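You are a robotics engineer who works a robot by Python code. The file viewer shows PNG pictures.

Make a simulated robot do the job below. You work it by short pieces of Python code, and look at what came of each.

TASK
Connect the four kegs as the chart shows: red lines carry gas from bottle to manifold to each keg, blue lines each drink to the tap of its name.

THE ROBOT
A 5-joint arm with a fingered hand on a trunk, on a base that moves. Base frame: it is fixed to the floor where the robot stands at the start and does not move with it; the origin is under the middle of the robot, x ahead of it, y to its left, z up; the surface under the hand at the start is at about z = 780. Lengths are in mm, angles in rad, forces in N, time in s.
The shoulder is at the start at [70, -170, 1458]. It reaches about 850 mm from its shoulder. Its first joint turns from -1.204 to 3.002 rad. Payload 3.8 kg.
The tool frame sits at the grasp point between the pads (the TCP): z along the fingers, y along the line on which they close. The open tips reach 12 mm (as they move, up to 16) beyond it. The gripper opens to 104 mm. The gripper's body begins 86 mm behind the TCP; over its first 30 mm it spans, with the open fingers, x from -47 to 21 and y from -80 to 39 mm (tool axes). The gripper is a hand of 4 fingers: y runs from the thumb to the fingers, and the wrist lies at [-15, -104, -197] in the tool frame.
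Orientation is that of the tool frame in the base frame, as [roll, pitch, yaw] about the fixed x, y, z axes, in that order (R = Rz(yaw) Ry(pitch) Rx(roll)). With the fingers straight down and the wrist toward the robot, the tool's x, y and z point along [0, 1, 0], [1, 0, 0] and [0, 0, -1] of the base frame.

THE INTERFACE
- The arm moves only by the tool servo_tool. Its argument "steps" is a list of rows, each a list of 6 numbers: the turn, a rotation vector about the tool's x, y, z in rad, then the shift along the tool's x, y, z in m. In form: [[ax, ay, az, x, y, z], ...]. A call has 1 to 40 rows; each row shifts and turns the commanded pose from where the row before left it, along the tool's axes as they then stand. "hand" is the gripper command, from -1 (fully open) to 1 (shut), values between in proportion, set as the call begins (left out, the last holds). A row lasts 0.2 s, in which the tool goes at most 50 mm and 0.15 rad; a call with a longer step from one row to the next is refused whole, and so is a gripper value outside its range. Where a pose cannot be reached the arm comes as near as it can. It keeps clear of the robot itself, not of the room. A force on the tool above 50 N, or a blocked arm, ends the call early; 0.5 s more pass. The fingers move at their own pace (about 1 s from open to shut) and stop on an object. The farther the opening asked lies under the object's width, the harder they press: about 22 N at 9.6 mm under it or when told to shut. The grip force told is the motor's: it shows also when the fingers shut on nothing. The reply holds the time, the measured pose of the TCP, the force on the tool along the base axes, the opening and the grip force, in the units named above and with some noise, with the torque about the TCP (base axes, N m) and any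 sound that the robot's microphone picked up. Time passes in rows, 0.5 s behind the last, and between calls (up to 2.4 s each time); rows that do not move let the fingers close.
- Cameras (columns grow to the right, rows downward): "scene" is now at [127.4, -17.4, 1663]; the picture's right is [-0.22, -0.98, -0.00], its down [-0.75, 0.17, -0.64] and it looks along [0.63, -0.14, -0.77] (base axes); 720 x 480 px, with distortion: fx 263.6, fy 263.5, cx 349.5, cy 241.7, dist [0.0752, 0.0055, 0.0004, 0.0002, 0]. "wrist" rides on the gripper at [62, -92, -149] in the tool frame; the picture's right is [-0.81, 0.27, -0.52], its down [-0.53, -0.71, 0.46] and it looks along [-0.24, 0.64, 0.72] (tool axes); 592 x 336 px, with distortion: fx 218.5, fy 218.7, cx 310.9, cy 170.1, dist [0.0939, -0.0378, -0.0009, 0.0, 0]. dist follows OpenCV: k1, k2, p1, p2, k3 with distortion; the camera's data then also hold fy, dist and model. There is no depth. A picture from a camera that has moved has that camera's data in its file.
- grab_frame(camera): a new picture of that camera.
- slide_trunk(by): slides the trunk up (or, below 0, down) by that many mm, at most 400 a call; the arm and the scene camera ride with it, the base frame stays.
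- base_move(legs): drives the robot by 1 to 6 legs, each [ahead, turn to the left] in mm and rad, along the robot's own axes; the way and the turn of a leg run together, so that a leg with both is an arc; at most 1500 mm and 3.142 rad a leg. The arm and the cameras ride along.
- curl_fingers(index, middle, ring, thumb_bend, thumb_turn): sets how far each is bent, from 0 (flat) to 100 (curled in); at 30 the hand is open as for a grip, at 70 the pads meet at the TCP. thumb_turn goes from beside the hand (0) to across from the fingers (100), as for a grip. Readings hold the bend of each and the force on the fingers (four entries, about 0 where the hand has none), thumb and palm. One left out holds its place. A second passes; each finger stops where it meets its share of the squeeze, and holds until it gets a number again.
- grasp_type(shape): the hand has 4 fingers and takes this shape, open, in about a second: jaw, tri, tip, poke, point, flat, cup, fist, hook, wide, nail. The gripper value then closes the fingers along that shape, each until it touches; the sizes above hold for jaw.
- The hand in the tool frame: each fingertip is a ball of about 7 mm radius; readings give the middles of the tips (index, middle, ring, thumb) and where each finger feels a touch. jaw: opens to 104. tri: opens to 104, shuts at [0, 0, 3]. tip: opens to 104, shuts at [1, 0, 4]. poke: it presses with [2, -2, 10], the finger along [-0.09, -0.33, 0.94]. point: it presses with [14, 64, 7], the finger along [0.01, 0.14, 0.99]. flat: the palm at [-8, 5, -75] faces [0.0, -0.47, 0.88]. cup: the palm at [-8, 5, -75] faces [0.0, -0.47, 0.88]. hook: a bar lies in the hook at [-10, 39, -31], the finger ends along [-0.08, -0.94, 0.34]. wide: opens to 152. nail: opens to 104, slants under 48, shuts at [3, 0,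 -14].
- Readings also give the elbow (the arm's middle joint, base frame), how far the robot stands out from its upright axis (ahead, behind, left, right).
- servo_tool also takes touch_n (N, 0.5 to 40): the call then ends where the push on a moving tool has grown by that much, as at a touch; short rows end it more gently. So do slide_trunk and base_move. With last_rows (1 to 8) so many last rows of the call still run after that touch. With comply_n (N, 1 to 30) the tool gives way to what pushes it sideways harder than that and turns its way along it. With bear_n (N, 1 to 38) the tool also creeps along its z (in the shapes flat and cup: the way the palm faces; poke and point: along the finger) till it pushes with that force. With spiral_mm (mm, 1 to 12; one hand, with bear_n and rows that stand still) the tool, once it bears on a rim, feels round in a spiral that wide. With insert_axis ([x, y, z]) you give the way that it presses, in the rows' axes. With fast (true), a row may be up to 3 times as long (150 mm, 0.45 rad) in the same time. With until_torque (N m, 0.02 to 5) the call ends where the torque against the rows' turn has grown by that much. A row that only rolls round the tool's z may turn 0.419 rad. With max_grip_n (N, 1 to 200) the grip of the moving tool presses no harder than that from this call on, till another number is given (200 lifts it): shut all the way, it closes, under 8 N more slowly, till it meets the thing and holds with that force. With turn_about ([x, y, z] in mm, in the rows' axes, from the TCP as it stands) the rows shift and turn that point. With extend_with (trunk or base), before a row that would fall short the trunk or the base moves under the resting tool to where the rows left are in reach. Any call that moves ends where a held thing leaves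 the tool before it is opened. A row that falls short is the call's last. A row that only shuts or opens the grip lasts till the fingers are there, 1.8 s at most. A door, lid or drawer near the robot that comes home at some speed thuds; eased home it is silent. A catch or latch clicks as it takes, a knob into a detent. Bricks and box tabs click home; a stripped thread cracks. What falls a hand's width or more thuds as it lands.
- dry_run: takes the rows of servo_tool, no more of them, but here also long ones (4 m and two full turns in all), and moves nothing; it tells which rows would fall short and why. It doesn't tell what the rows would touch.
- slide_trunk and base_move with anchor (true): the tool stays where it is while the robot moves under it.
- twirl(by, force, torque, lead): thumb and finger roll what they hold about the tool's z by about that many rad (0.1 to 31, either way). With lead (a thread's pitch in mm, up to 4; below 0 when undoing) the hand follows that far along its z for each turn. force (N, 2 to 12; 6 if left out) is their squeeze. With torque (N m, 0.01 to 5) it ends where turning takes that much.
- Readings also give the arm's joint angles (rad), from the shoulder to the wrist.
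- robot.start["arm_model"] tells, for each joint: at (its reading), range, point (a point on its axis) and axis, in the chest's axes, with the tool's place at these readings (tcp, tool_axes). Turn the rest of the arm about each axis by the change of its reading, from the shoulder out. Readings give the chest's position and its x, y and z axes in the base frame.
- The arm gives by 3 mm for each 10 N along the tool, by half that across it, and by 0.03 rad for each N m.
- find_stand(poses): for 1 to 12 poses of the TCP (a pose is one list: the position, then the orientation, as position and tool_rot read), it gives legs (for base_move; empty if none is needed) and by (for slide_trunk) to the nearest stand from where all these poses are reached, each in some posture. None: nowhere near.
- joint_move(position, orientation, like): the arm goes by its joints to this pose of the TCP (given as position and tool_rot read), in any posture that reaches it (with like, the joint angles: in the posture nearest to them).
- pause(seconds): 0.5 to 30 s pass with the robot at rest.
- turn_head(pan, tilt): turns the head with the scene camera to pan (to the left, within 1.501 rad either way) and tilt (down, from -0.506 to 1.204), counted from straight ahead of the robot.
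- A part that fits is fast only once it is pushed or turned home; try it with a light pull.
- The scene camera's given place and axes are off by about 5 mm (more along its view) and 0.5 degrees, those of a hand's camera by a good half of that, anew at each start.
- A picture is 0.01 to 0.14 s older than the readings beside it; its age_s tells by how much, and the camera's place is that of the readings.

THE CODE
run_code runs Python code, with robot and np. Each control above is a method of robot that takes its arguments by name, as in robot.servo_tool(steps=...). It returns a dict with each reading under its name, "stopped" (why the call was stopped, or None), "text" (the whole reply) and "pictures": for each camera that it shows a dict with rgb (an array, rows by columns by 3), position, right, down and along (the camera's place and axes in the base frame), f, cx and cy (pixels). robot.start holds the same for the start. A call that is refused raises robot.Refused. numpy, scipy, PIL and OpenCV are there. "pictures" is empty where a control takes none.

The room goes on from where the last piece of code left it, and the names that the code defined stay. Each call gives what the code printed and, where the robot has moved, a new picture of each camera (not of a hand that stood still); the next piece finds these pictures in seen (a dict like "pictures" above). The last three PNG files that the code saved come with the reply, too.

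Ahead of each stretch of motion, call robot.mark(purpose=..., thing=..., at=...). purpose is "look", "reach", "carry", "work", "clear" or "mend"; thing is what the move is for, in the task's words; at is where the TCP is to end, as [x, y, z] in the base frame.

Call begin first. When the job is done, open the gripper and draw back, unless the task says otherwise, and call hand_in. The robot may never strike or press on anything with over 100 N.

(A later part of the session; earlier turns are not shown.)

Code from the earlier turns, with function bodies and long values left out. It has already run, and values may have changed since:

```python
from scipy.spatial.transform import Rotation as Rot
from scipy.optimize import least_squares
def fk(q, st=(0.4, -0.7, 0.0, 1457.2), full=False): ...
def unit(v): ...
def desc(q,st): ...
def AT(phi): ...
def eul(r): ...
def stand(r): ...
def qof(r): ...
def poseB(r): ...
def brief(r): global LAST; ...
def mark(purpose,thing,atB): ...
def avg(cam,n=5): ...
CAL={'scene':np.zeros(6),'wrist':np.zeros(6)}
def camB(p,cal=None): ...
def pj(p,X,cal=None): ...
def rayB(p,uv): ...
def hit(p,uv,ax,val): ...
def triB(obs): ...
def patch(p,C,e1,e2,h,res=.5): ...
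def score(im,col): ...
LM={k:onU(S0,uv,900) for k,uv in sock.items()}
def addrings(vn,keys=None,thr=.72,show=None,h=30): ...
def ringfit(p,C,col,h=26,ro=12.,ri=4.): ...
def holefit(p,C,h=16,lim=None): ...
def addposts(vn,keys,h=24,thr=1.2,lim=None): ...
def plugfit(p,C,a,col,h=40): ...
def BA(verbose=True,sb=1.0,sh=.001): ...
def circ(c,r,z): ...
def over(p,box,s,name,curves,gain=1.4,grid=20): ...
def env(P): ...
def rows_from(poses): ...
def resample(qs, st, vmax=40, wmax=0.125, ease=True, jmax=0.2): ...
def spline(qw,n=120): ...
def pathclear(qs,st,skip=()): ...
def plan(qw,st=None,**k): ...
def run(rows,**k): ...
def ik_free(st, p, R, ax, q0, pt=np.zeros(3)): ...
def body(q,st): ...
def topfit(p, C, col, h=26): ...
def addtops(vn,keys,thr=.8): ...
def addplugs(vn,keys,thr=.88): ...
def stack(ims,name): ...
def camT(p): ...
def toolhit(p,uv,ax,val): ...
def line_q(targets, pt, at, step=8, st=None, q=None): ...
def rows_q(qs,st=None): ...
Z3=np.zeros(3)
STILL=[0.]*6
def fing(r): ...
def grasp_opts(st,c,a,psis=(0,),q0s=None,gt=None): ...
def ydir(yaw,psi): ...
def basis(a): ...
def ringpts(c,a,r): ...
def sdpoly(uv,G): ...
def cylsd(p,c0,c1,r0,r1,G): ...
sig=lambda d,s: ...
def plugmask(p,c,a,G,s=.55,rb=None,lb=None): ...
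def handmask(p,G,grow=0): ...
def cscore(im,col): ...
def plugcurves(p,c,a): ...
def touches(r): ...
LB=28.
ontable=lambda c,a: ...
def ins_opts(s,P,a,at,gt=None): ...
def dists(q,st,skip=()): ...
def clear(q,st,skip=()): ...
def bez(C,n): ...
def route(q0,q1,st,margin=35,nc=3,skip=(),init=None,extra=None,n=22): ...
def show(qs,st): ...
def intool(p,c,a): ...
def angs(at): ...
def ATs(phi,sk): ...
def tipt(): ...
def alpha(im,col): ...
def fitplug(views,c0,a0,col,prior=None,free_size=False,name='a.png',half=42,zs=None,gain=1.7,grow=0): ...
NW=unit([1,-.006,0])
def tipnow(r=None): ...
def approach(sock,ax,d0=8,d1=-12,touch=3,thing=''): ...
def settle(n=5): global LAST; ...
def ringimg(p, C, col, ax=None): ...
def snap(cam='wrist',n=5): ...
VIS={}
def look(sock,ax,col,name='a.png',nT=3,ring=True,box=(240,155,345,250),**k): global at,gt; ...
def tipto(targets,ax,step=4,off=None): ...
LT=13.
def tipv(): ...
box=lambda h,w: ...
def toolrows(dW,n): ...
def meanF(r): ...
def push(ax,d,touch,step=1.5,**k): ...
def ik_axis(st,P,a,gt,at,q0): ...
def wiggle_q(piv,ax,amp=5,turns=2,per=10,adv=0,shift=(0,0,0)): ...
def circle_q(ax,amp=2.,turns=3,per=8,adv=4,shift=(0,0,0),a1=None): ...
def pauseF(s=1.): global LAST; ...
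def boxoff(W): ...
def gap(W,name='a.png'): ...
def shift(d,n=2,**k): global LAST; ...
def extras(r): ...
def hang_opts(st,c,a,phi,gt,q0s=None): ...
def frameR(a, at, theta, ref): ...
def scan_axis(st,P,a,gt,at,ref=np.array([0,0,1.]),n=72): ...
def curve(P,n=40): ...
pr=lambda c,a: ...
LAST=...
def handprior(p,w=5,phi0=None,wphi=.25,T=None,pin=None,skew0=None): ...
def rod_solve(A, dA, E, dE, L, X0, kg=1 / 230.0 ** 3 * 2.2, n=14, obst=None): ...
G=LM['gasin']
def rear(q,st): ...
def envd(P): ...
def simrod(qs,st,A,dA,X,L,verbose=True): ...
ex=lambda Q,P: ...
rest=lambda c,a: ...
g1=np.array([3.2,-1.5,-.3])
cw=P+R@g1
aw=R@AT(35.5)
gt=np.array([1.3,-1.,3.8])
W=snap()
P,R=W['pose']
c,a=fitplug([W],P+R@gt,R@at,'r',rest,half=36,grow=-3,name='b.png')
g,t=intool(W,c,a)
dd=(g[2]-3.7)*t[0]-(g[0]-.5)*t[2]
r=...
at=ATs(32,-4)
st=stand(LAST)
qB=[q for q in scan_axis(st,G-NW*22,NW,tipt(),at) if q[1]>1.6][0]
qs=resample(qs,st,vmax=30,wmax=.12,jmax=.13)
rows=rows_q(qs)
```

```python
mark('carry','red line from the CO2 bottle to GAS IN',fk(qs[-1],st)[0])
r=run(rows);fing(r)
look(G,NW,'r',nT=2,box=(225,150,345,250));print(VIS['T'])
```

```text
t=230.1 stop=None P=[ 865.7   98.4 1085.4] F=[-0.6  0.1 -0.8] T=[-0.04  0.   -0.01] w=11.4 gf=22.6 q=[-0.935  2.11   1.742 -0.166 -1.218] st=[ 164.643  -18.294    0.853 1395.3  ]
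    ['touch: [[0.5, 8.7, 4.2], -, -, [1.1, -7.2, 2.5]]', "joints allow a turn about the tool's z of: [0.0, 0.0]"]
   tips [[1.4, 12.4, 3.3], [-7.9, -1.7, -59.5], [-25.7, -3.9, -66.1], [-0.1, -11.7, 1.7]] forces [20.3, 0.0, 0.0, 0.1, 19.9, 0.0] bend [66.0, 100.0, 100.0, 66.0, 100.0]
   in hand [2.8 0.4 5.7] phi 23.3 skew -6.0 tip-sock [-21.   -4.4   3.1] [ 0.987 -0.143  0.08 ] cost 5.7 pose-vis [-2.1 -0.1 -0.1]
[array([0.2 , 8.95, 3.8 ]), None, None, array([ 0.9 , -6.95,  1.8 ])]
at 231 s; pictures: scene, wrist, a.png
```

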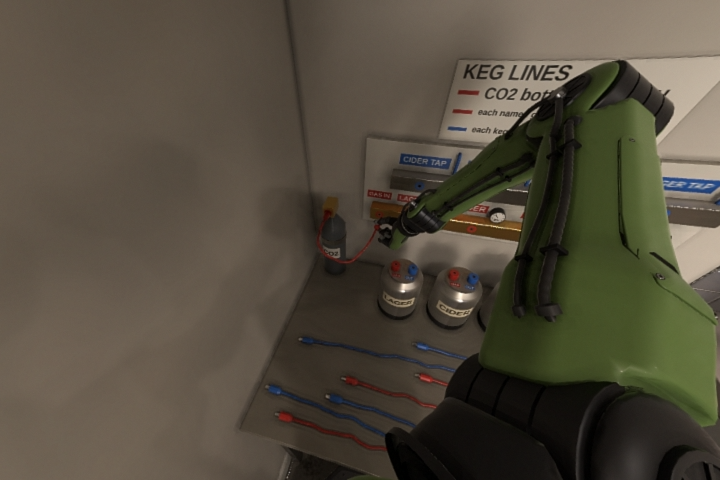

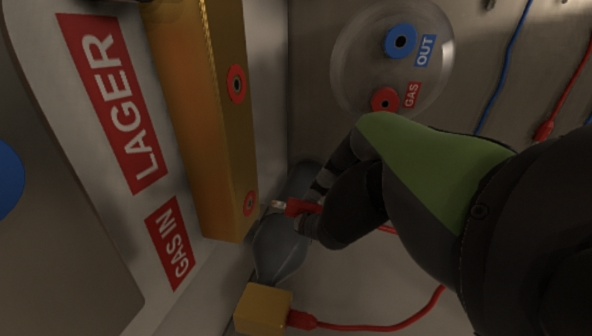

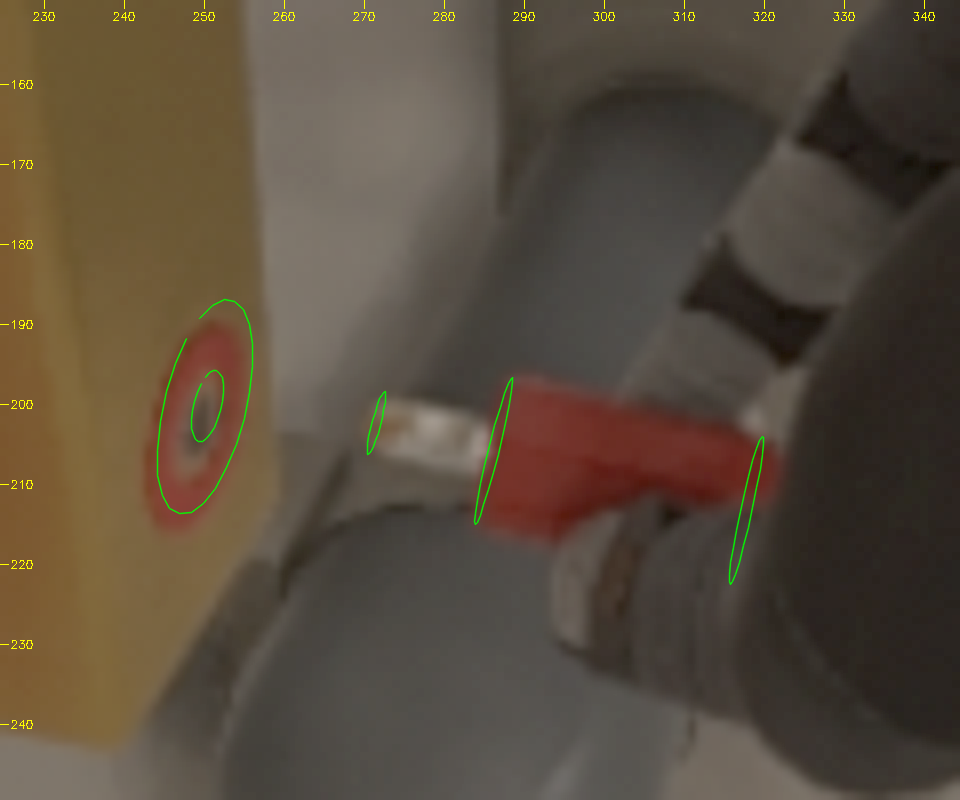

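```python
def colof(k): return 'b' if (k[0]=='t' or (k[0]=='k' and k[2]=='o')) else 'r'
def axof(k): return -Z3 if k[0]=='k' else NW
def local(W,key,keys,verbose=True,sig_t=1.6):
    obs={};o,_=camB(W)
    for k in keys:
        uv=pj(W,LM[k])
        if not(12<uv[0]<W['rgb'].shape[1]-12 and 12<uv[1]<W['rgb'].shape[0]-12): continue
        try:
            if k[0]=='k': u,s,_=topfit(W,LM[k],colof(k))
            else: u,s=ringimg(W,LM[k],colof(k))
        except Exception as e: continue
        if u is not None and s>.7: obs[k]=(u,s)
    ks=list(obs);C=LM[key]
    tf=lambda x,X:(X-o)@Rot.from_rotvec(x[3:]).as_matrix().T+o+x[:3]
    def f(x):
        r=[x[:3]/sig_t,x[3:]/.005]
        for k in ks:
            d=np.linalg.norm(LM[k]-o);s=.15 if k==key else np.hypot(.25,.5*W['f']/d)
            r.append((pj(W,tf(x,LM[k]))-obs[k][0])/s)
        return np.concatenate(r)
    r=least_squares(f,np.zeros(6),loss='soft_l1',f_scale=2,x_scale=[1,1,1,.005,.005,.005]);x=r.x
    S=tf(x,C)
    if verbose: print('   local',(S-C).round(1),{k:((obs[k][0]-pj(W,LM[k])).round(1).tolist(),round(obs[k][1],2)) for k in ks})
    return S
W=VIS['W'];Sg=local(W,'gasin',['gasin','gL','kLg','kLo']);print(VIS['tip']-Sg, unit(Sg-camB(W)[0]))
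print(CAL)
Sc=snap('scene');over(Sc,(360,195,420,250),14,'b.png',plugcurves(Sc,VIS['tip']-VIS['a']*27,VIS['a'])+[ringpts(G,NW,12)],1.7,10);
```

```text
local [0.  1.5 2.2] {'gasin': ([-1.0, 2.9], np.float64(0.93)), 'gL': ([-0.9, 2.3], np.float64(0.92)), 'kLg': ([-1.3, 1.2], 0.81), 'kLo': ([-1.5, 2.5], 0.98)}
[-20.997  -5.869   0.84 ] [ 0.374  0.624 -0.686]
{'scene': array([ 0.007,  0.008,  0.004,  1.621, -0.386, -3.291]), 'wrist': array([-0.003, -0.005,  0.003,  1.811,  1.033, -3.073])}
at 231 s; pictures: b.png
```

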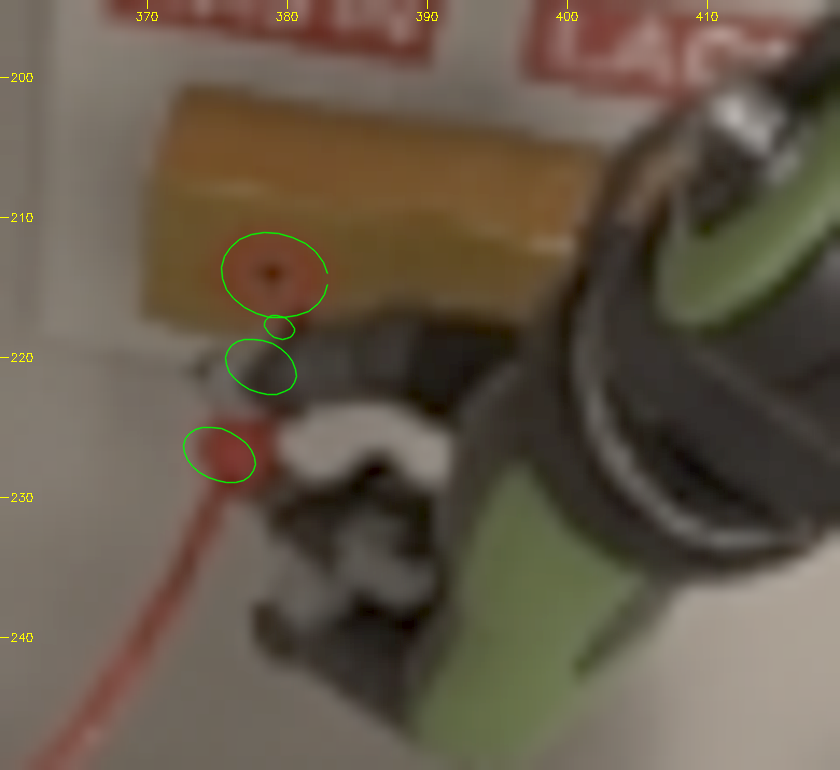

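```python
NEAR={'gasin':['gasin','gL','kLg','kLo']}
def near(key):
    return sorted([k for k in LM if k[0] in 'gtk'],key=lambda k:np.linalg.norm(LM[k]-LM[key]))[:7]
def look(key,name='a.png',nT=2,box=(235,160,335,245),phi0=None,wphi=.25,wsk=.5,keys=None,col=None,zs=7):
    global gt,at
    col=col or colof(key);ax=axof(key)
    T=settle(nT)[0] if nT else None
    W=snap();P,R=W['pose'];hp=handprior(W,T=T,phi0=phi0,wphi=wphi)
    tp=np.array(LAST['fingertips']);ln=tp[0]-tp[3]
    if T and T[0] is not None and T[3] is not None: ln=ln+(T[0]-T[3])*1.5
    ln=unit(ln)
    pr=lambda c,a:hp(c,a)+[np.degrees((R.T@a)@ln)*wsk]
    c,a=fitplug([W],P+R@gt,R@at,col,pr,half=32,name=None,grow=-3);gt,at=intool(W,c,a)
    S=local(W,key,keys or near(key),verbose=False);tip=c+a*(LB/2+LT)
    VIS.update(tip=tip,W=W,T=T,a=a,S=S,ray=unit(S-camB(W)[0]));VIS['off']=tipnow()[0]-tip+(S-LM[key])
    print('   in hand',gt.round(1),angs(at),'tip-sock',(tip-S).round(1),'axis',a.round(3),'cost',round(fitplug.cost,1),'local',(S-LM[key]).round(1),'ray',VIS['ray'].round(2),'grip',LAST['finger forces'][0],LAST['finger forces'][4])
    over(W,box,zs,name,plugcurves(W,c,a)+[ringpts(S,ax,12),ringpts(S,ax,4)],1.7,10)
look('gasin',phi0=28,keys=NEAR['gasin'],name='b.png')
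qs=tipto([G-NW*5],NW,5);print(len(qs),qs[-1],[clear(q,st,('gasbar',)) for q in qs])
mark('work','red line into GAS IN',fk(qs[-1],st)[0])
r=run(rows_q(qs));look('gasin',phi0=28,keys=NEAR['gasin'])
```

```text
in hand [2.4 0.4 5.3] phi 28.4 skew -2.6 tip-sock [-21.3  -4.2  -1.4] axis [ 0.997 -0.077 -0.004] cost 6.9 local [0.  1.5 2.3] ray [ 0.37  0.62 -0.69] grip 20.2 20.1
5 [-0.959  2.145  1.644 -0.049 -1.259] [(56, 'tapbar', 23), (50, 'tapbar', 23), (43, 'tapbar', 23), (37, 'tapbar', 23), (31, 'tapbar', 23)]
t=233.5 stop=None P=[ 884.1   99.1 1084.7] F=[-0.5 -0.6 -0.5] T=[ 0.02 -0.03  0.03] w=12.2 gf=22.1 q=[-0.962  2.149  1.639 -0.047 -1.258] st=[ 164.704  -17.984    0.853 1395.3  ]
    ['touch: [[0.1, 8.0, 3.1], -, -, [0.7, -8.0, 2.2]]', "joints allow a turn about the tool's z of: [0.0, 0.0]"]
   in hand [ 2.9 -0.1  5.6] phi 26.4 skew -2.4 tip-sock [-3.5 -0.9 -0.1] axis [ 0.999 -0.04   0.012] cost 6.8 local [-1.2  2.1  1.8] ray [ 0.26  0.61 -0.75] grip 20.5 20.2
at 235 s; pictures: scene, wrist, b.png, a.png
```

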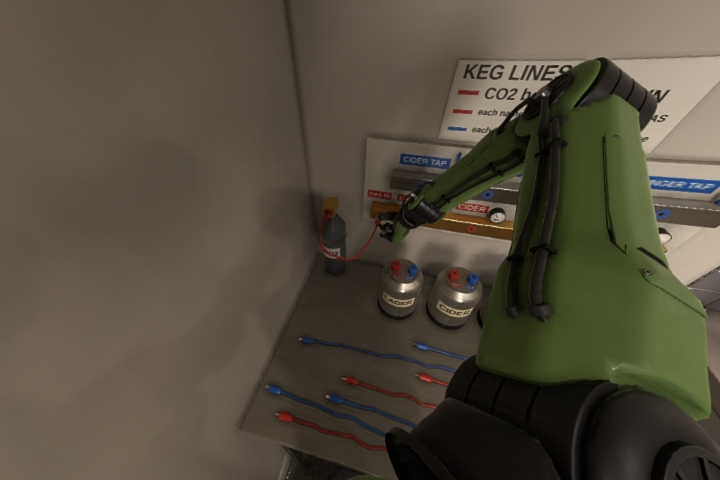

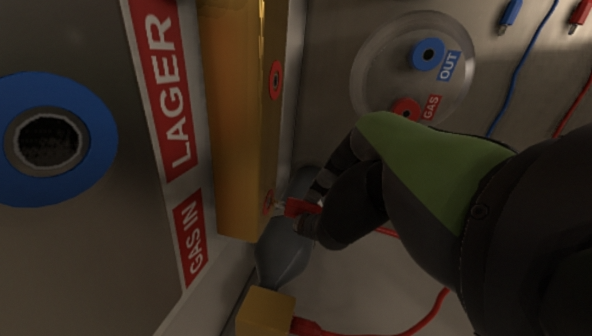

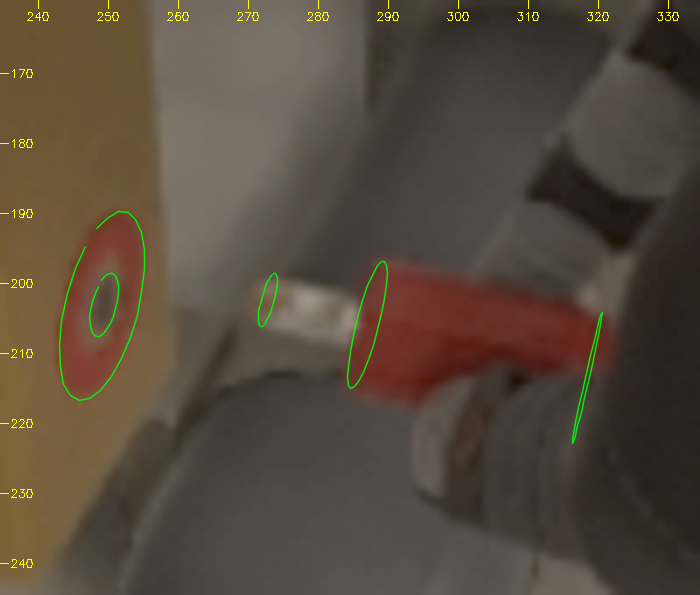

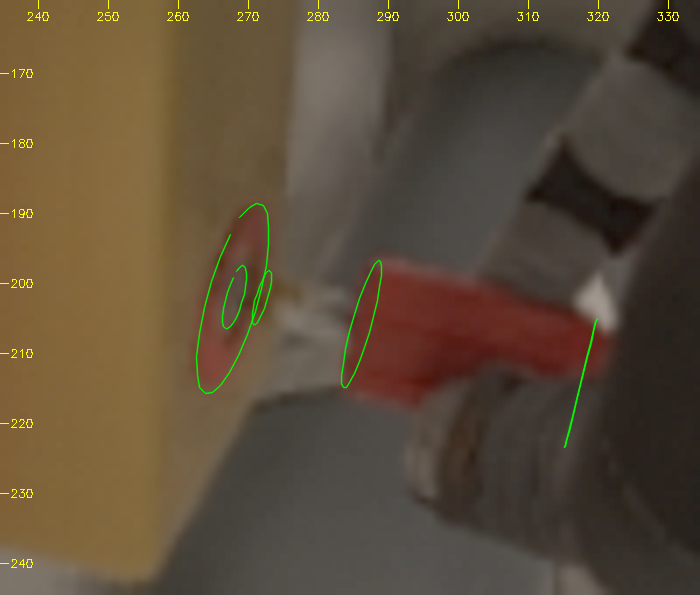

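```python
t0=tipnow()[0];r=push(NW,12,3.,1.5);print(pauseF(.6));look('gasin',phi0=28,keys=NEAR['gasin'])
```

```text
t=236.3 stop=stopped in row 6: the force on the tool changed by as much as was asked; the commanded pose now lies on the row's line, as far along as the tool got P=[ 886.9   98.8 1084.8] F=[-1.4  0.3 -0.1] T=[-0.01  0.04  0.  ] w=12.3 gf=21.8 q=[-0.972  2.159  1.618 -0.03  -1.253] st=[ 164.122  -18.159    0.853 1395.3  ]
    ['touch: [[0.9, 7.5, 3.8], -, -, [1.0, -7.5, 1.8]]', "joints allow a turn about the tool's z of: [0.0, 0.0]", "stopped in row 6: the force on the tool changed by as much as was asked; the commanded pose now lies on the row's line, as far along as the tool got"]
   went [ 3.1 -0.3  0.1] [-0.986  2.179  1.587 -0.008 -1.234]
   tips [[0.7, 11.8, 3.4], [-7.9, -1.7, -59.5], [-25.7, -3.9, -66.1], [-0.6, -12.2, 1.6]] forces [20.3, 0.1, 0.1, 0.0, 20.2, 0.1] bend [67.0, 100.0, 100.0, 65.0, 100.0]
[-2.228 -0.234 -0.47 ]
   in hand [ 2.2 -0.2  5.4] phi 27.2 skew -1.4 tip-sock [-0.6 -1.3  1.1] axis [ 0.999 -0.031 -0.012] cost 8.7 local [-0.1  1.6  0.4] ray [ 0.24  0.61 -0.76] grip 20.4 20.2
at 238 s; pictures: scene, wrist, a.png
```

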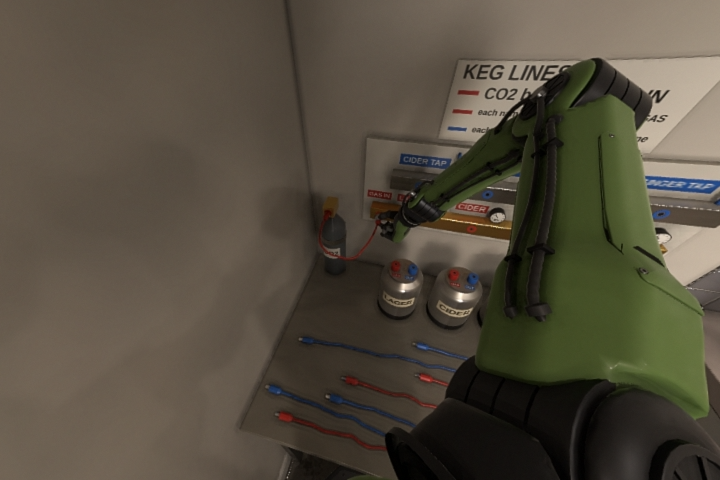

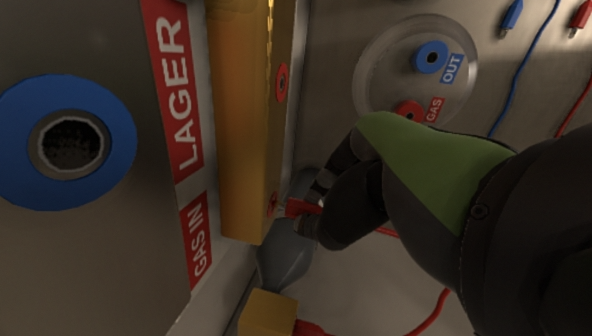

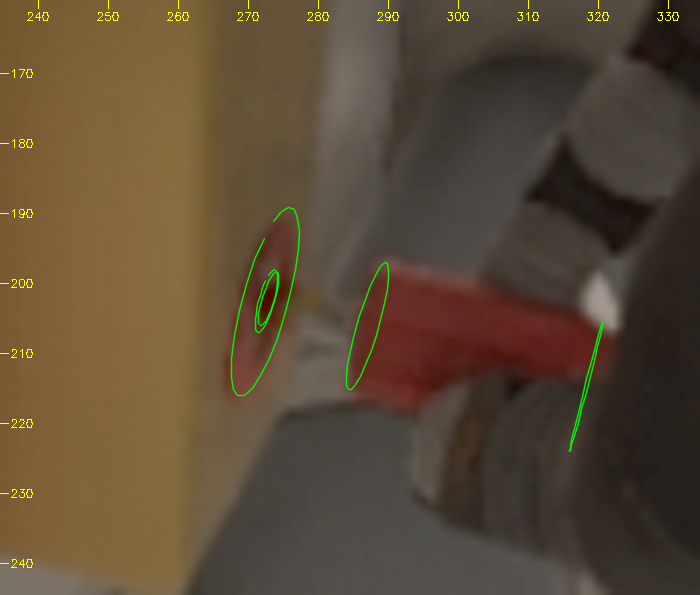

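```python
def slide(dW,ax,n=5,b=2.5):
    t0=tipnow()[0];R=poseB(LAST)[1]
    r=robot.servo_tool(steps=toolrows(dW,n)+[STILL]*2,bear_n=b,insert_axis=[float(v) for v in R.T@ax]);brief(r);print('   went',(tipnow()[0]-t0).round(1));return r
rd=VIS['ray']-NW*(VIS['ray']@NW);rd=unit(rd)
r=slide(rd*3.0,NW);look('gasin',phi0=28,keys=NEAR['gasin'])
```

```text
t=239.2 stop=None P=[ 888.   100.1 1084.8] F=[-0.9  0.1 -0.1] T=[ 0.02 -0.01 -0.01] w=12.2 gf=22.2 q=[-0.974  2.166  1.62  -0.033 -1.246] st=[ 164.506  -18.009    0.853 1395.2  ]
    ['touch: [[1.3, 8.3, 3.6], -, -, [0.5, -8.6, 2.8]]', "out of reach, approached as far as the arm can: row 5 (row 5: the arm can't take that pose from this posture; short by 0.0 mm and 0.0 rad)", "joints allow a turn about the tool's z of: [0.0, -0.524]"]
   went [1. 1. 0.]
   in hand [ 3.1 -0.1  5.7] phi 25.3 skew -1.4 tip-sock [ 0.5 -0.8  0.9] axis [ 0.998 -0.063  0.001] cost 6.4 local [0.5 1.6 0.1] ray [ 0.24  0.6  -0.76] grip 20.1 19.8
at 241 s; pictures: scene, wrist, a.png
```

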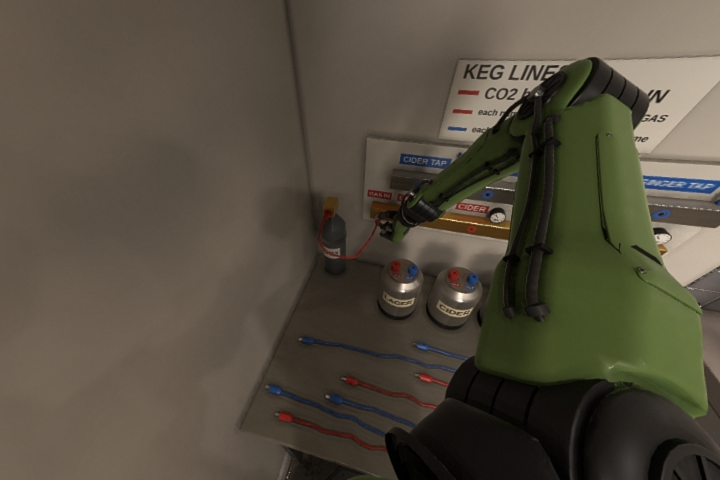

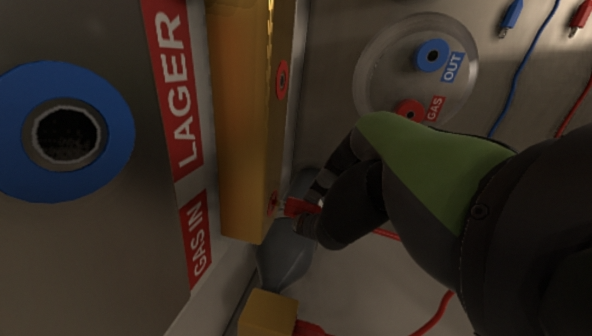

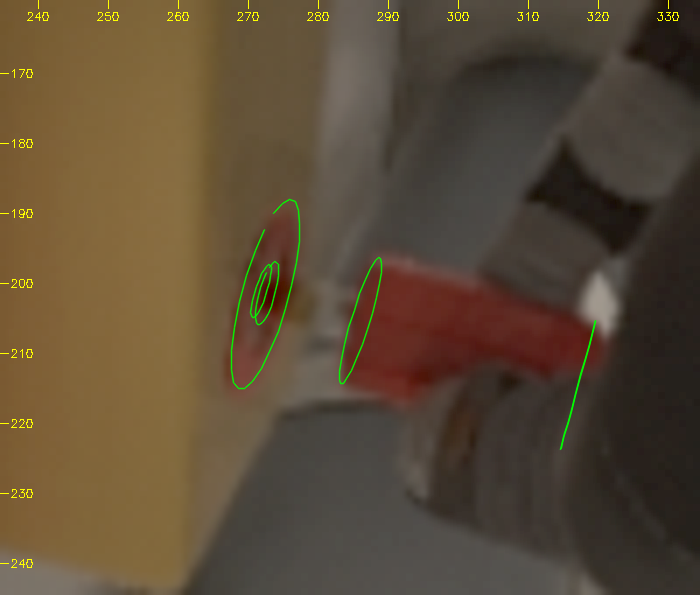

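```python
print(pauseF(.6));t0=tipnow()[0]
r=shift(rd*2.2+NW*.5,3);brief(r);print(meanF(r),(tipnow()[0]-t0).round(1))
look('gasin',phi0=28,keys=NEAR['gasin'])
```

```text
[-0.022  0.33  -0.24 ]
t=242.6 stop=None P=[ 888.2  102.8 1083.1] F=[ 0.4 -0.9  0.2] T=[ 0.    0.   -0.01] w=12.2 gf=21.9 q=[-0.986  2.182  1.611 -0.033 -1.234] st=[ 164.618  -18.095    0.853 1395.3  ]
    ['mean force: [-0.04, -0.02, -0.09]', 'touch: [[1.0, 7.4, 3.5], -, -, [0.4, -7.7, 3.0]]', "joints allow a turn about the tool's z of: [0.0, 0.0]"]
[-0.037 -0.025 -0.09 ] [-0.2  2.8 -1.2]
   in hand [2.7 0.1 6.2] phi 27.6 skew 0.7 tip-sock [ 1.2  1.9 -1.6] axis [ 0.998 -0.041 -0.045] cost 4.7 local [0.1 0.3 0.2] ray [ 0.24  0.59 -0.77] grip 20.0 19.6
at 244 s; pictures: scene, wrist, a.png
```

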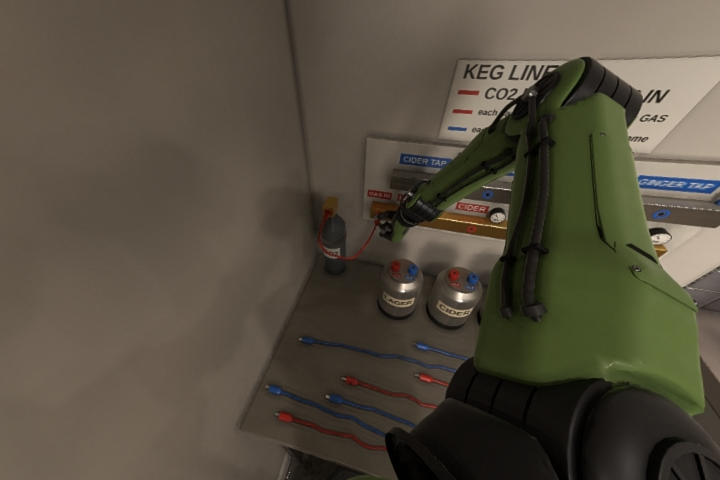

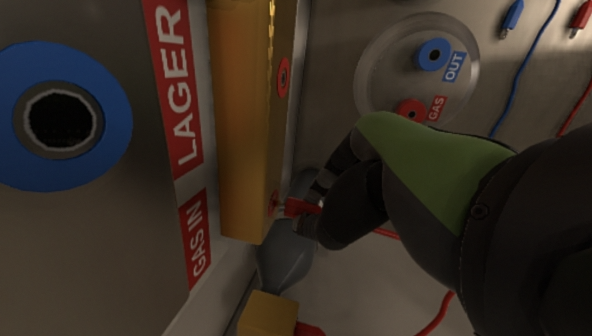

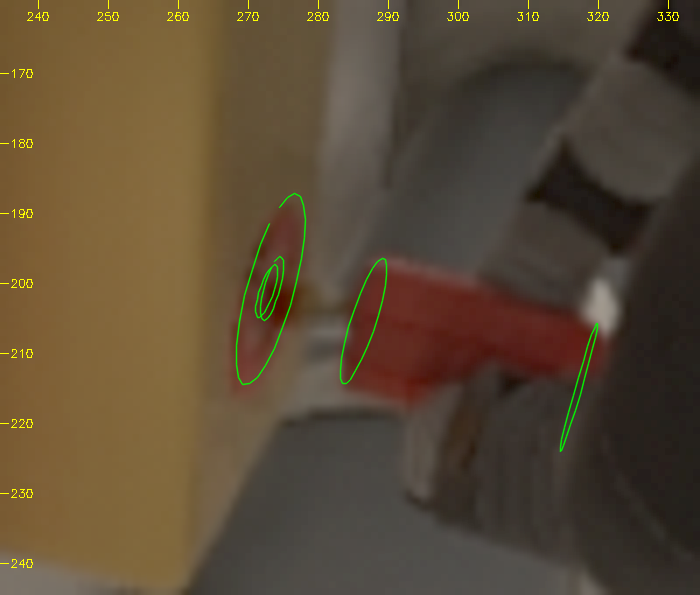

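```python
t,aa=tipnow();qs=line_q([(t+NW*2-rd*.8,aa),(t+NW*12-rd*.8,aa)],tipt(),at,1.5);r=run(rows_q(qs),touch_n=4);print('went',(tipnow()[0]-t).round(1));print(pauseF(.6));look('gasin',phi0=28,keys=NEAR['gasin'])
```

```text
t=245.4 stop=stopped in row 6: the force on the tool changed by as much as was asked; the commanded pose now lies on the row's line, as far along as the tool got P=[ 892.4  101.7 1082.5] F=[ 0.7 -0.2  0.1] T=[-0.01  0.01 -0.02] w=12.1 gf=22.0 q=[-0.991  2.185  1.592 -0.014 -1.23 ] st=[ 164.592  -17.897    0.853 1395.3  ]
    ['touch: [[1.0, 8.4, 2.9], -, -, [1.4, -8.0, 2.9]]', "joints allow a turn about the tool's z of: [0.0, 0.0]", "stopped in row 6: the force on the tool changed by as much as was asked; the commanded pose now lies on the row's line, as far along as the tool got"]
went [ 4.2 -1.3 -0.6]
[0.169 0.022 0.38 ]
   in hand [12.6 -1.5  9.1] phi 35.2 skew -5.0 tip-sock [15.3  4.5 -2.4] axis [ 0.993  0.12  -0.007] cost 43.4 local [-0.2  1.3  1. ] ray [ 0.22  0.6  -0.77] grip 19.2 20.3
at 247 s; pictures: scene, wrist, a.png
```

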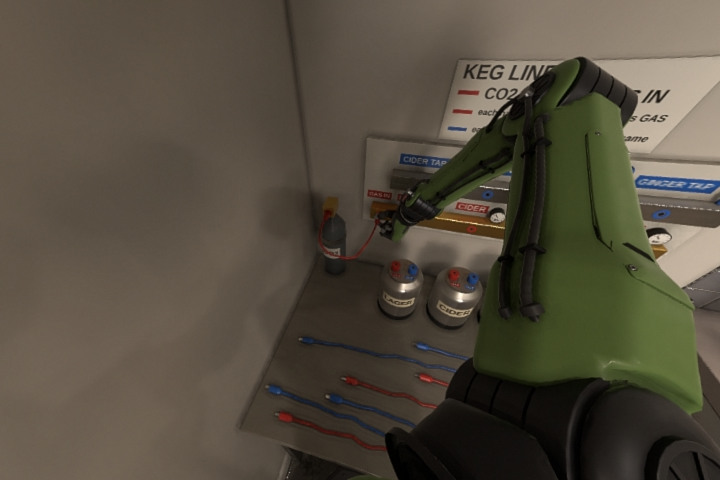

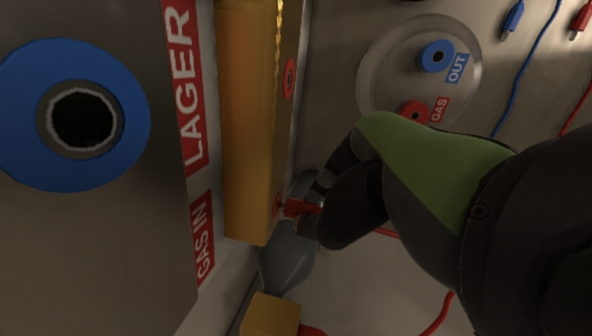

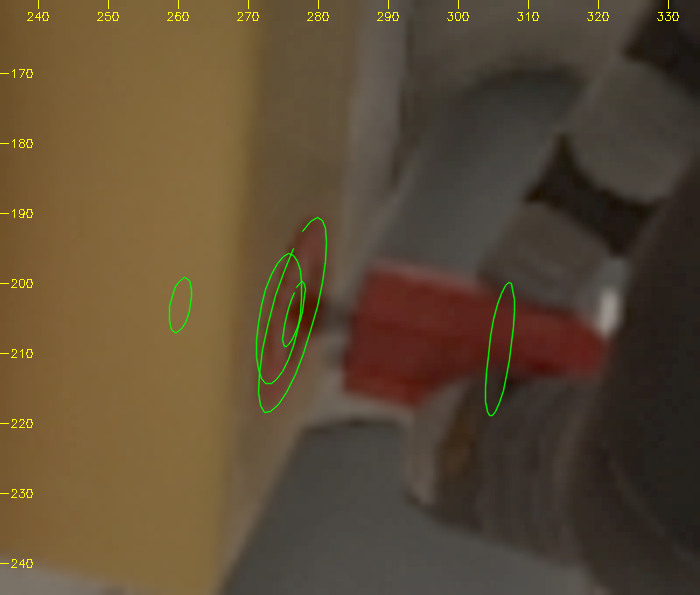

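```python
gt=np.array([2.7,0,5.7]);at=ATs(27,-1.5)
def press(ax,d,n=4):
    t0=tipnow()[0];r=shift(np.array(d) if np.ndim(d) else ax*d,n);F=meanF(r);h=[l for l in r['text'].split('\n') if l.startswith('heard')]
    print('went',(tipnow()[0]-t0).round(1),'F',F.round(1),'f',r['finger forces'][0],r['finger forces'][4],'tips',r['fingertips'][0],r['fingertips'][3],h,r['stopped']);return r,F,bool(h)
tS=tipnow()[0]
r,F,h=press(NW,7)
if not h:
    side=F-NW*(F@NW);r,F,h=press(NW,NW*5+side*.4)
print((tipnow()[0]-tS).round(1))
W=snap();over(W,(235,160,335,245),7,'a.png',[],1.7,10);
```

```text
went [ 2.1 -0.5 -0.9] F [-5.4 -0.8  0.8] f 20.1 20.4 tips [0.6, 11.7, 3.2] [0.1, -13.0, 2.7] [] None
went [ 1.8 -0.1 -0. ] F [-11.6  -1.    0.8] f 19.9 21.1 tips [0.6, 11.7, 3.2] [-1.1, -11.9, 2.1] [] None
[ 3.9 -0.6 -0.9]
at 250 s; pictures: scene, wrist, a.png
```

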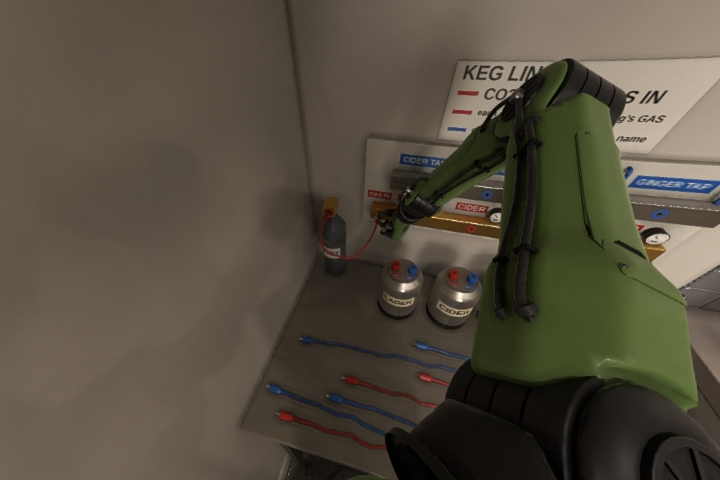

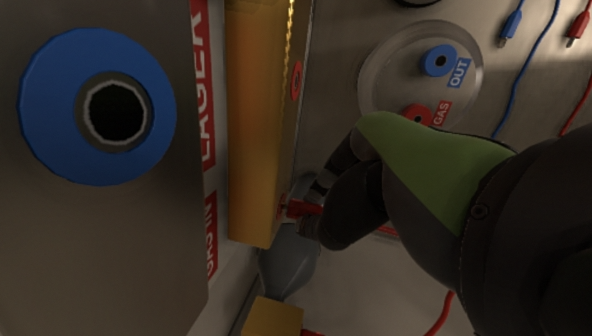

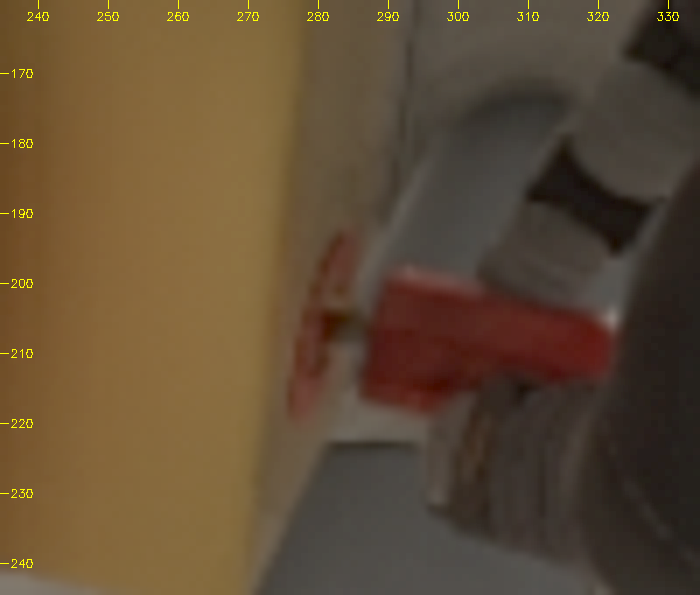

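```python
for i in range(2):
    side=F-NW*(F@NW);r,F,h=press(NW,NW*3.5+side*.6,3)
    if h: break
print((tipnow()[0]-tS).round(1))
W=snap();over(W,(235,160,335,245),7,'a.png',[],1.7,10);
```

```text
went [ 1.6  1.1 -0.3] F [-14.8  -0.    1.1] f 18.8 21.5 tips [0.6, 11.7, 3.2] [-1.1, -11.9, 2.1] [] None
went [ 4.4 -1.8  0.5] F [-14.7  -1.5   2.1] f 19.6 21.7 tips [0.9, 11.6, 4.0] [-4.6, -11.0, 2.3] [] None
[ 9.8 -1.3 -0.7]
at 253 s; pictures: scene, wrist, a.png
```

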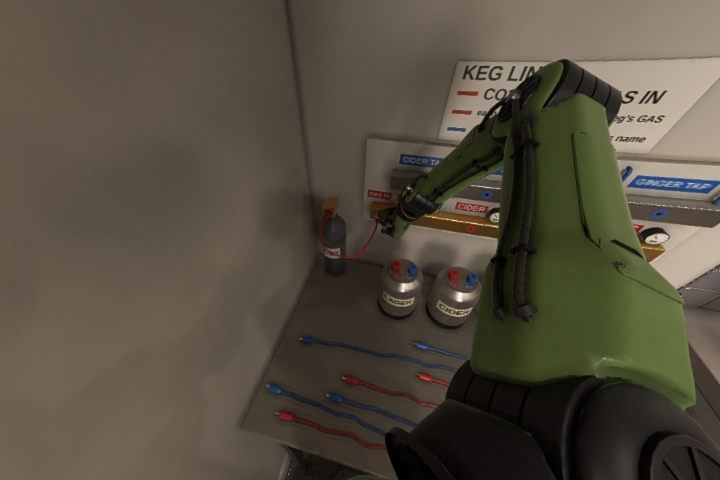

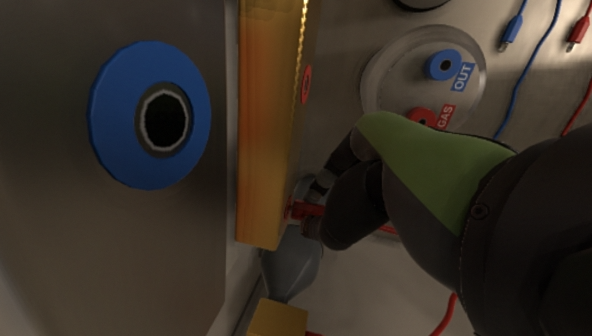

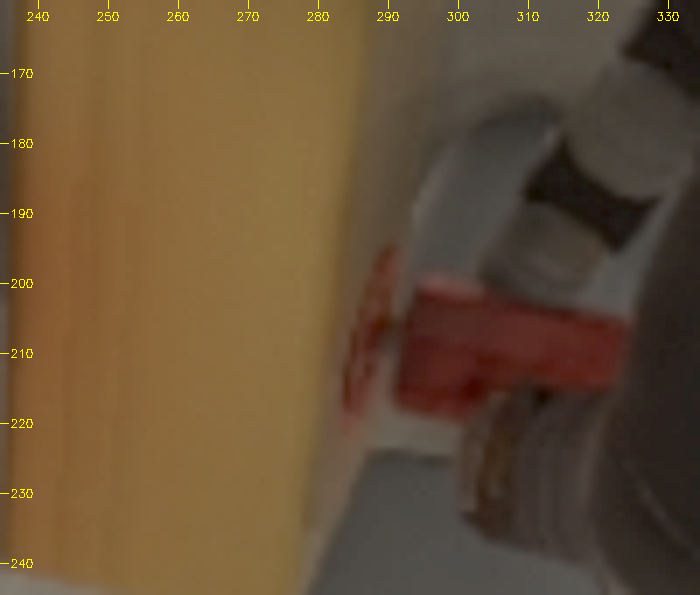

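```python
print('cam',camB(W)[0].round(1),clear(qof(LAST),st,('gasbar',)))
side=F-NW*(F@NW);r,F,h=press(NW,NW*3+side*.6,3)
print((tipnow()[0]-tS).round(1),LAST['text'].split('touch:')[1][:60])
W=snap();over(W,(235,160,335,245),7,'a.png',[],1.7,10);
```

```text
cam [ 888.5   -8.8 1236.4] (5, 'tapbar', 23)
went [ 2.6 -1.3  2.2] F [-17.2  -0.7  -0.1] f 20.9 21.6 tips [0.9, 11.6, 4.0] [-6.8, -11.6, 0.8] [] None
[12.4 -2.6  1.5]  [[-0.2, 8.8, 3.5], -, -, [-5.6, -5.6, 1.0]]
joint angles: [
at 254 s; pictures: scene, wrist, a.png
```

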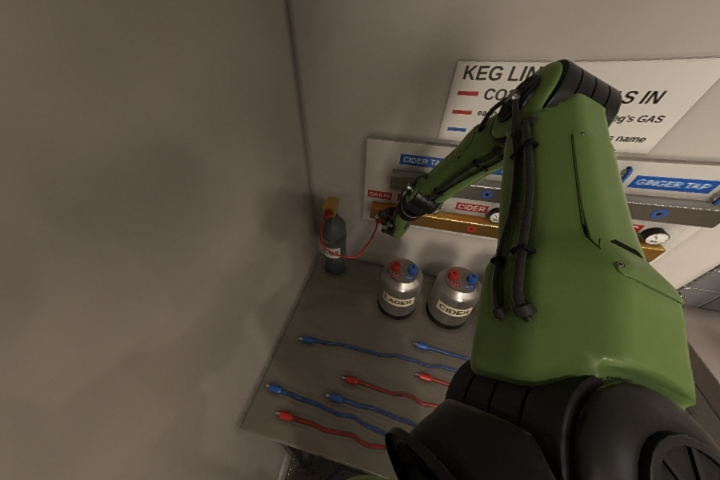

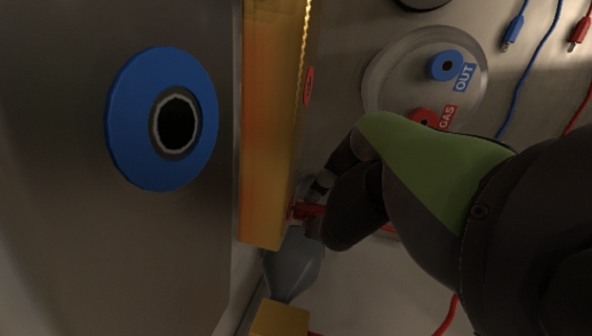

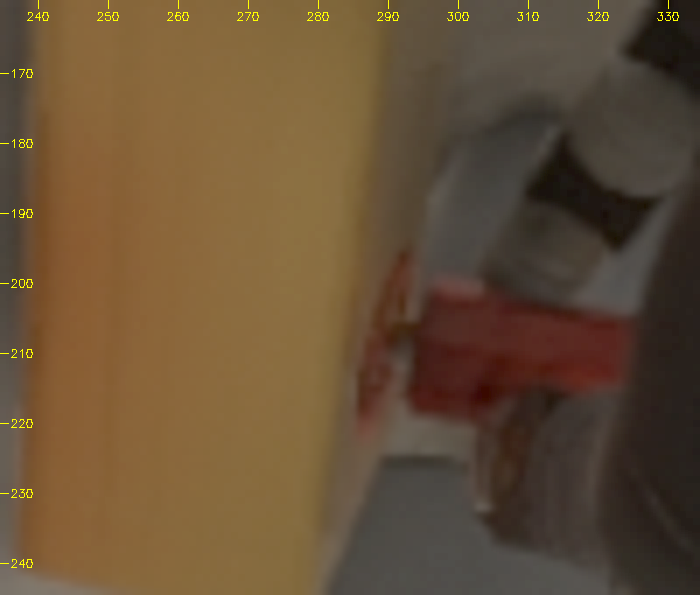

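```python
r=shift(-NW*11+(F-NW*(F@NW))*.5,2);print(meanF(r));fing(r)
# plug centre when 4 mm out
cS=G+(VIS['S']-G)*0-NW*(14+4)
t,aa=tipnow();P,R=poseB(LAST);print('TCP',P,'centre est',P+R@gt,aa)
qs=line_q([(t-NW*24,aa)],tipt(),at,8)
r=run([STILL]+rows_q(qs),hand=0.45);fing(r)
W=snap();P,R=W['pose'];S=local(W,'gasin',NEAR['gasin']);c=S-NW*18;print('centre in tool',R.T@(c-P),R.T@NW)
over(W,(225,160,335,245),7,'a.png',plugcurves(W,c,NW)+[ringpts(S,NW,12)],1.7,10);
```

```text
[-2.808  0.518  0.02 ]
   tips [[2.3, 11.8, 3.5], [-7.9, -1.7, -59.5], [-25.7, -3.9, -66.1], [-5.5, -11.3, 2.6]] forces [20.3, 0.0, 0.0, 0.0, 20.7, 0.0] bend [66.0, 100.0, 100.0, 65.0, 100.0]
TCP [ 903.63    99.857 1082.9  ] centre est [ 908.753  103.149 1081.26 ] [ 0.999 -0.039  0.   ]
t=257.7 stop=None P=[ 877.3   99.8 1083.2] F=[-0.1 -0.5 -0.3] T=[-0.01 -0.01 -0.01] w=28.0 gf=0.0 q=[-0.958  2.138  1.667 -0.082 -1.271] st=[ 165.188  -17.821    0.853 1395.8  ]
    ["joints allow a turn about the tool's z of: [0.0, -0.349]"]
   tips [[0.2, 22.4, 3.9], [-7.8, -4.0, -47.6], [-24.7, -7.1, -56.2], [-0.7, -22.1, 2.7]] forces [0.0, 0.1, 0.0, 0.0, 0.0, 0.0] bend [58.0, 93.0, 95.0, 60.0, 100.0]
   local [1.3 1.2 0.3] {'gL': ([-1.7, 1.6], np.float64(0.93)), 'kLo': ([-2.4, 2.1], 0.98)}
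centre in tool [18.746 -1.025 14.717] [ 0.877 -0.035  0.48 ]
at 258 s; pictures: scene, wrist, a.png
```

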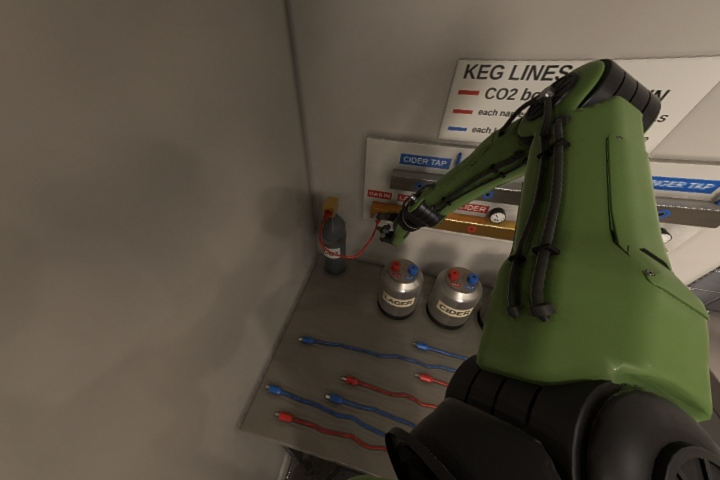

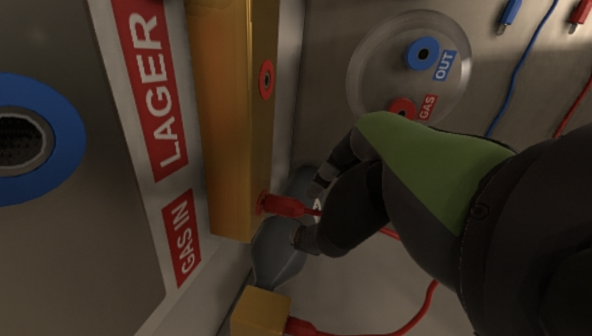

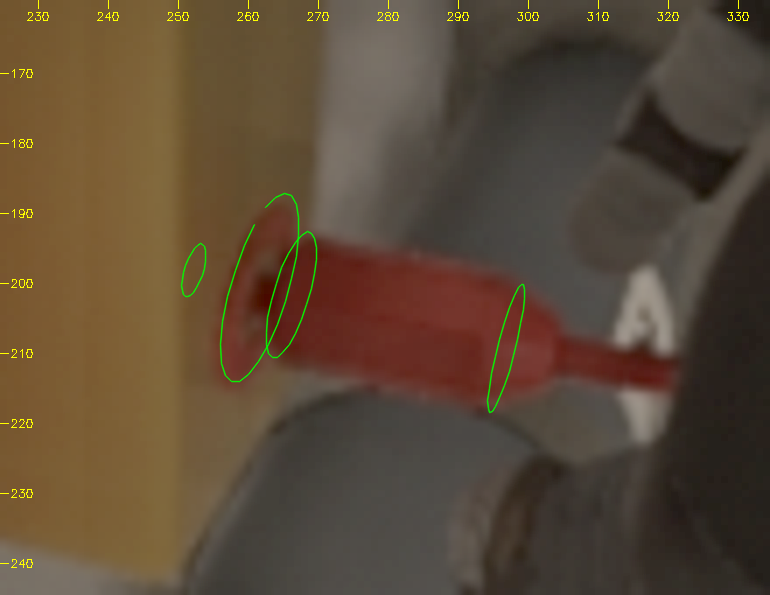

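```python
PIN=np.array([.3,-.5,3.3])
aT=R.T@NW;want=PIN+aT*23.5;d=R@(R.T@(c-P)-want);print(d)
t,aa=tipnow();qs=line_q([(t+d,aa)],tipt(),at,3)
r=run(rows_q(qs)+[STILL]*7,hand=1.0);fing(r);F=meanF(r);print(F)
W=snap();over(W,(225,160,335,245),7,'a.png',[],1.7,10);
```

```text
[-1.826  1.009 -0.618]
t=259.7 stop=None P=[ 872.2  100.1 1081.6] F=[-9.4 -1.2 -0.2] T=[ 0.02  0.08 -0.05] w=0.0 gf=17.4 q=[-0.96   2.14   1.676 -0.082 -1.271] st=[ 162.273  -17.891    0.853 1394.5  ]
    ['mean force: [-1.46, -0.18, -0.13]', 'touch: [[10.3, 3.3, 5.9], -, -, [8.2, -5.5, 6.4]]', "joints allow a turn about the tool's z of: [0.0, -0.349]"]
   tips [[9.8, 7.1, 4.8], [-7.8, -4.2, -55.0], [-25.0, -6.5, -62.4], [2.9, -8.1, 4.3]] forces [14.6, 0.0, 0.1, 0.0, 4.4, 0.1] bend [67.0, 98.0, 100.0, 70.0, 100.0]
[-1.425 -0.363 -0.13 ]
at 260 s; pictures: scene, wrist, a.png
```

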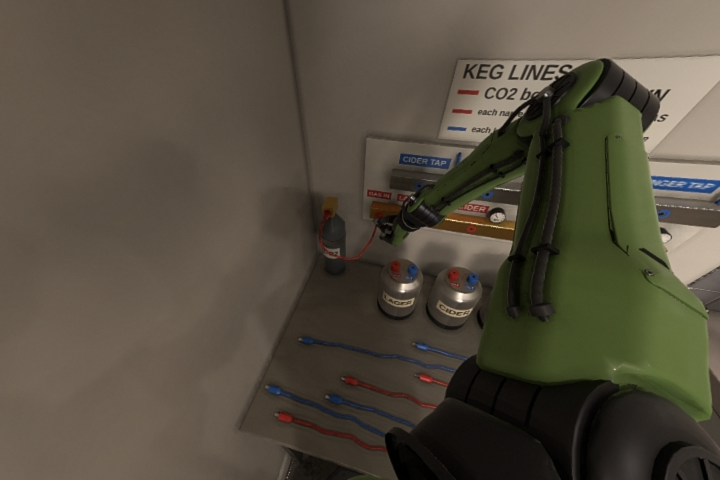

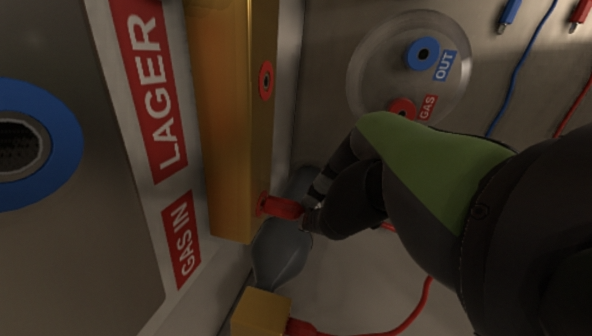

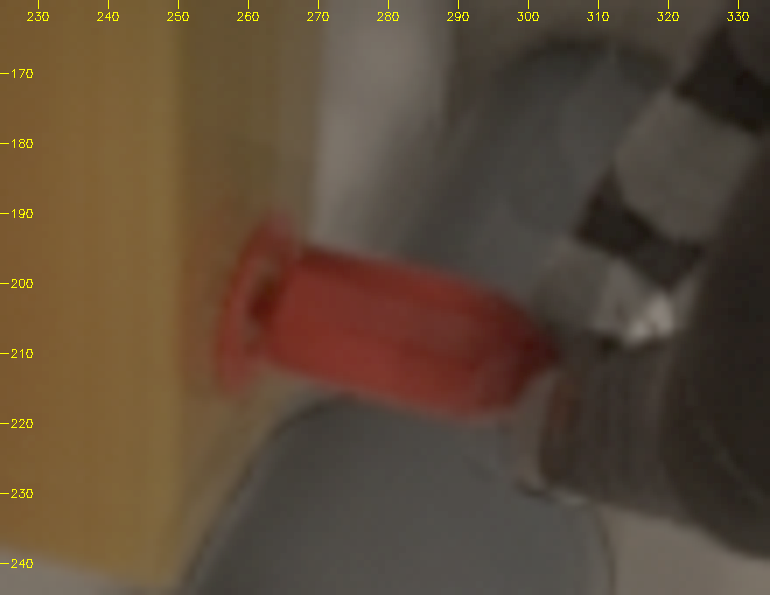

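```python
F=pauseF(.5);print(F);fing(LAST);tS=tipnow()[0]
for i in range(3):
    side=F-NW*(F@NW);r,F,h=press(NW,NW*3.5+side*.6,3)
    if h: break
print((tipnow()[0]-tS).round(1),LAST['text'].split('touch:')[1][:60])
W=snap();over(W,(225,160,335,245),7,'a.png',[],1.7,10);
```

```text
[ 1.491 -1.806 -0.21 ]
   tips [[1.9, 8.2, 4.6], [-7.6, -2.3, -52.3], [-24.6, -5.3, -61.1], [-2.2, -8.6, 3.9]] forces [5.1, 0.0, 0.0, 0.0, 1.5, 0.0] bend [67.0, 97.0, 99.0, 70.0, 100.0]
went [ 0.6 -0.4  0.1] F [-3.2 -1.7  0.7] f 5.4 2.4 tips [1.9, 8.2, 4.6] [-2.5, -8.6, 3.9] [] None
went [ 0.5 -0.9  0.3] F [-7.  -1.2  0.1] f 6.4 3.7 tips [1.3, 8.4, 5.2] [-2.5, -8.6, 3.9] [] None
went [-0.2 -0.7 -0.1] F [-12.   -1.2  -0.2] f 8.5 4.9 tips [1.3, 8.4, 5.2] [-3.7, -8.5, 4.5] [] None
[ 0.9 -1.9  0.3]  [[1.7, 3.5, 7.6], -, -, [-1.4, -5.0, 7.2]]
joint angles: [-
at 265 s; pictures: scene, wrist, a.png
```

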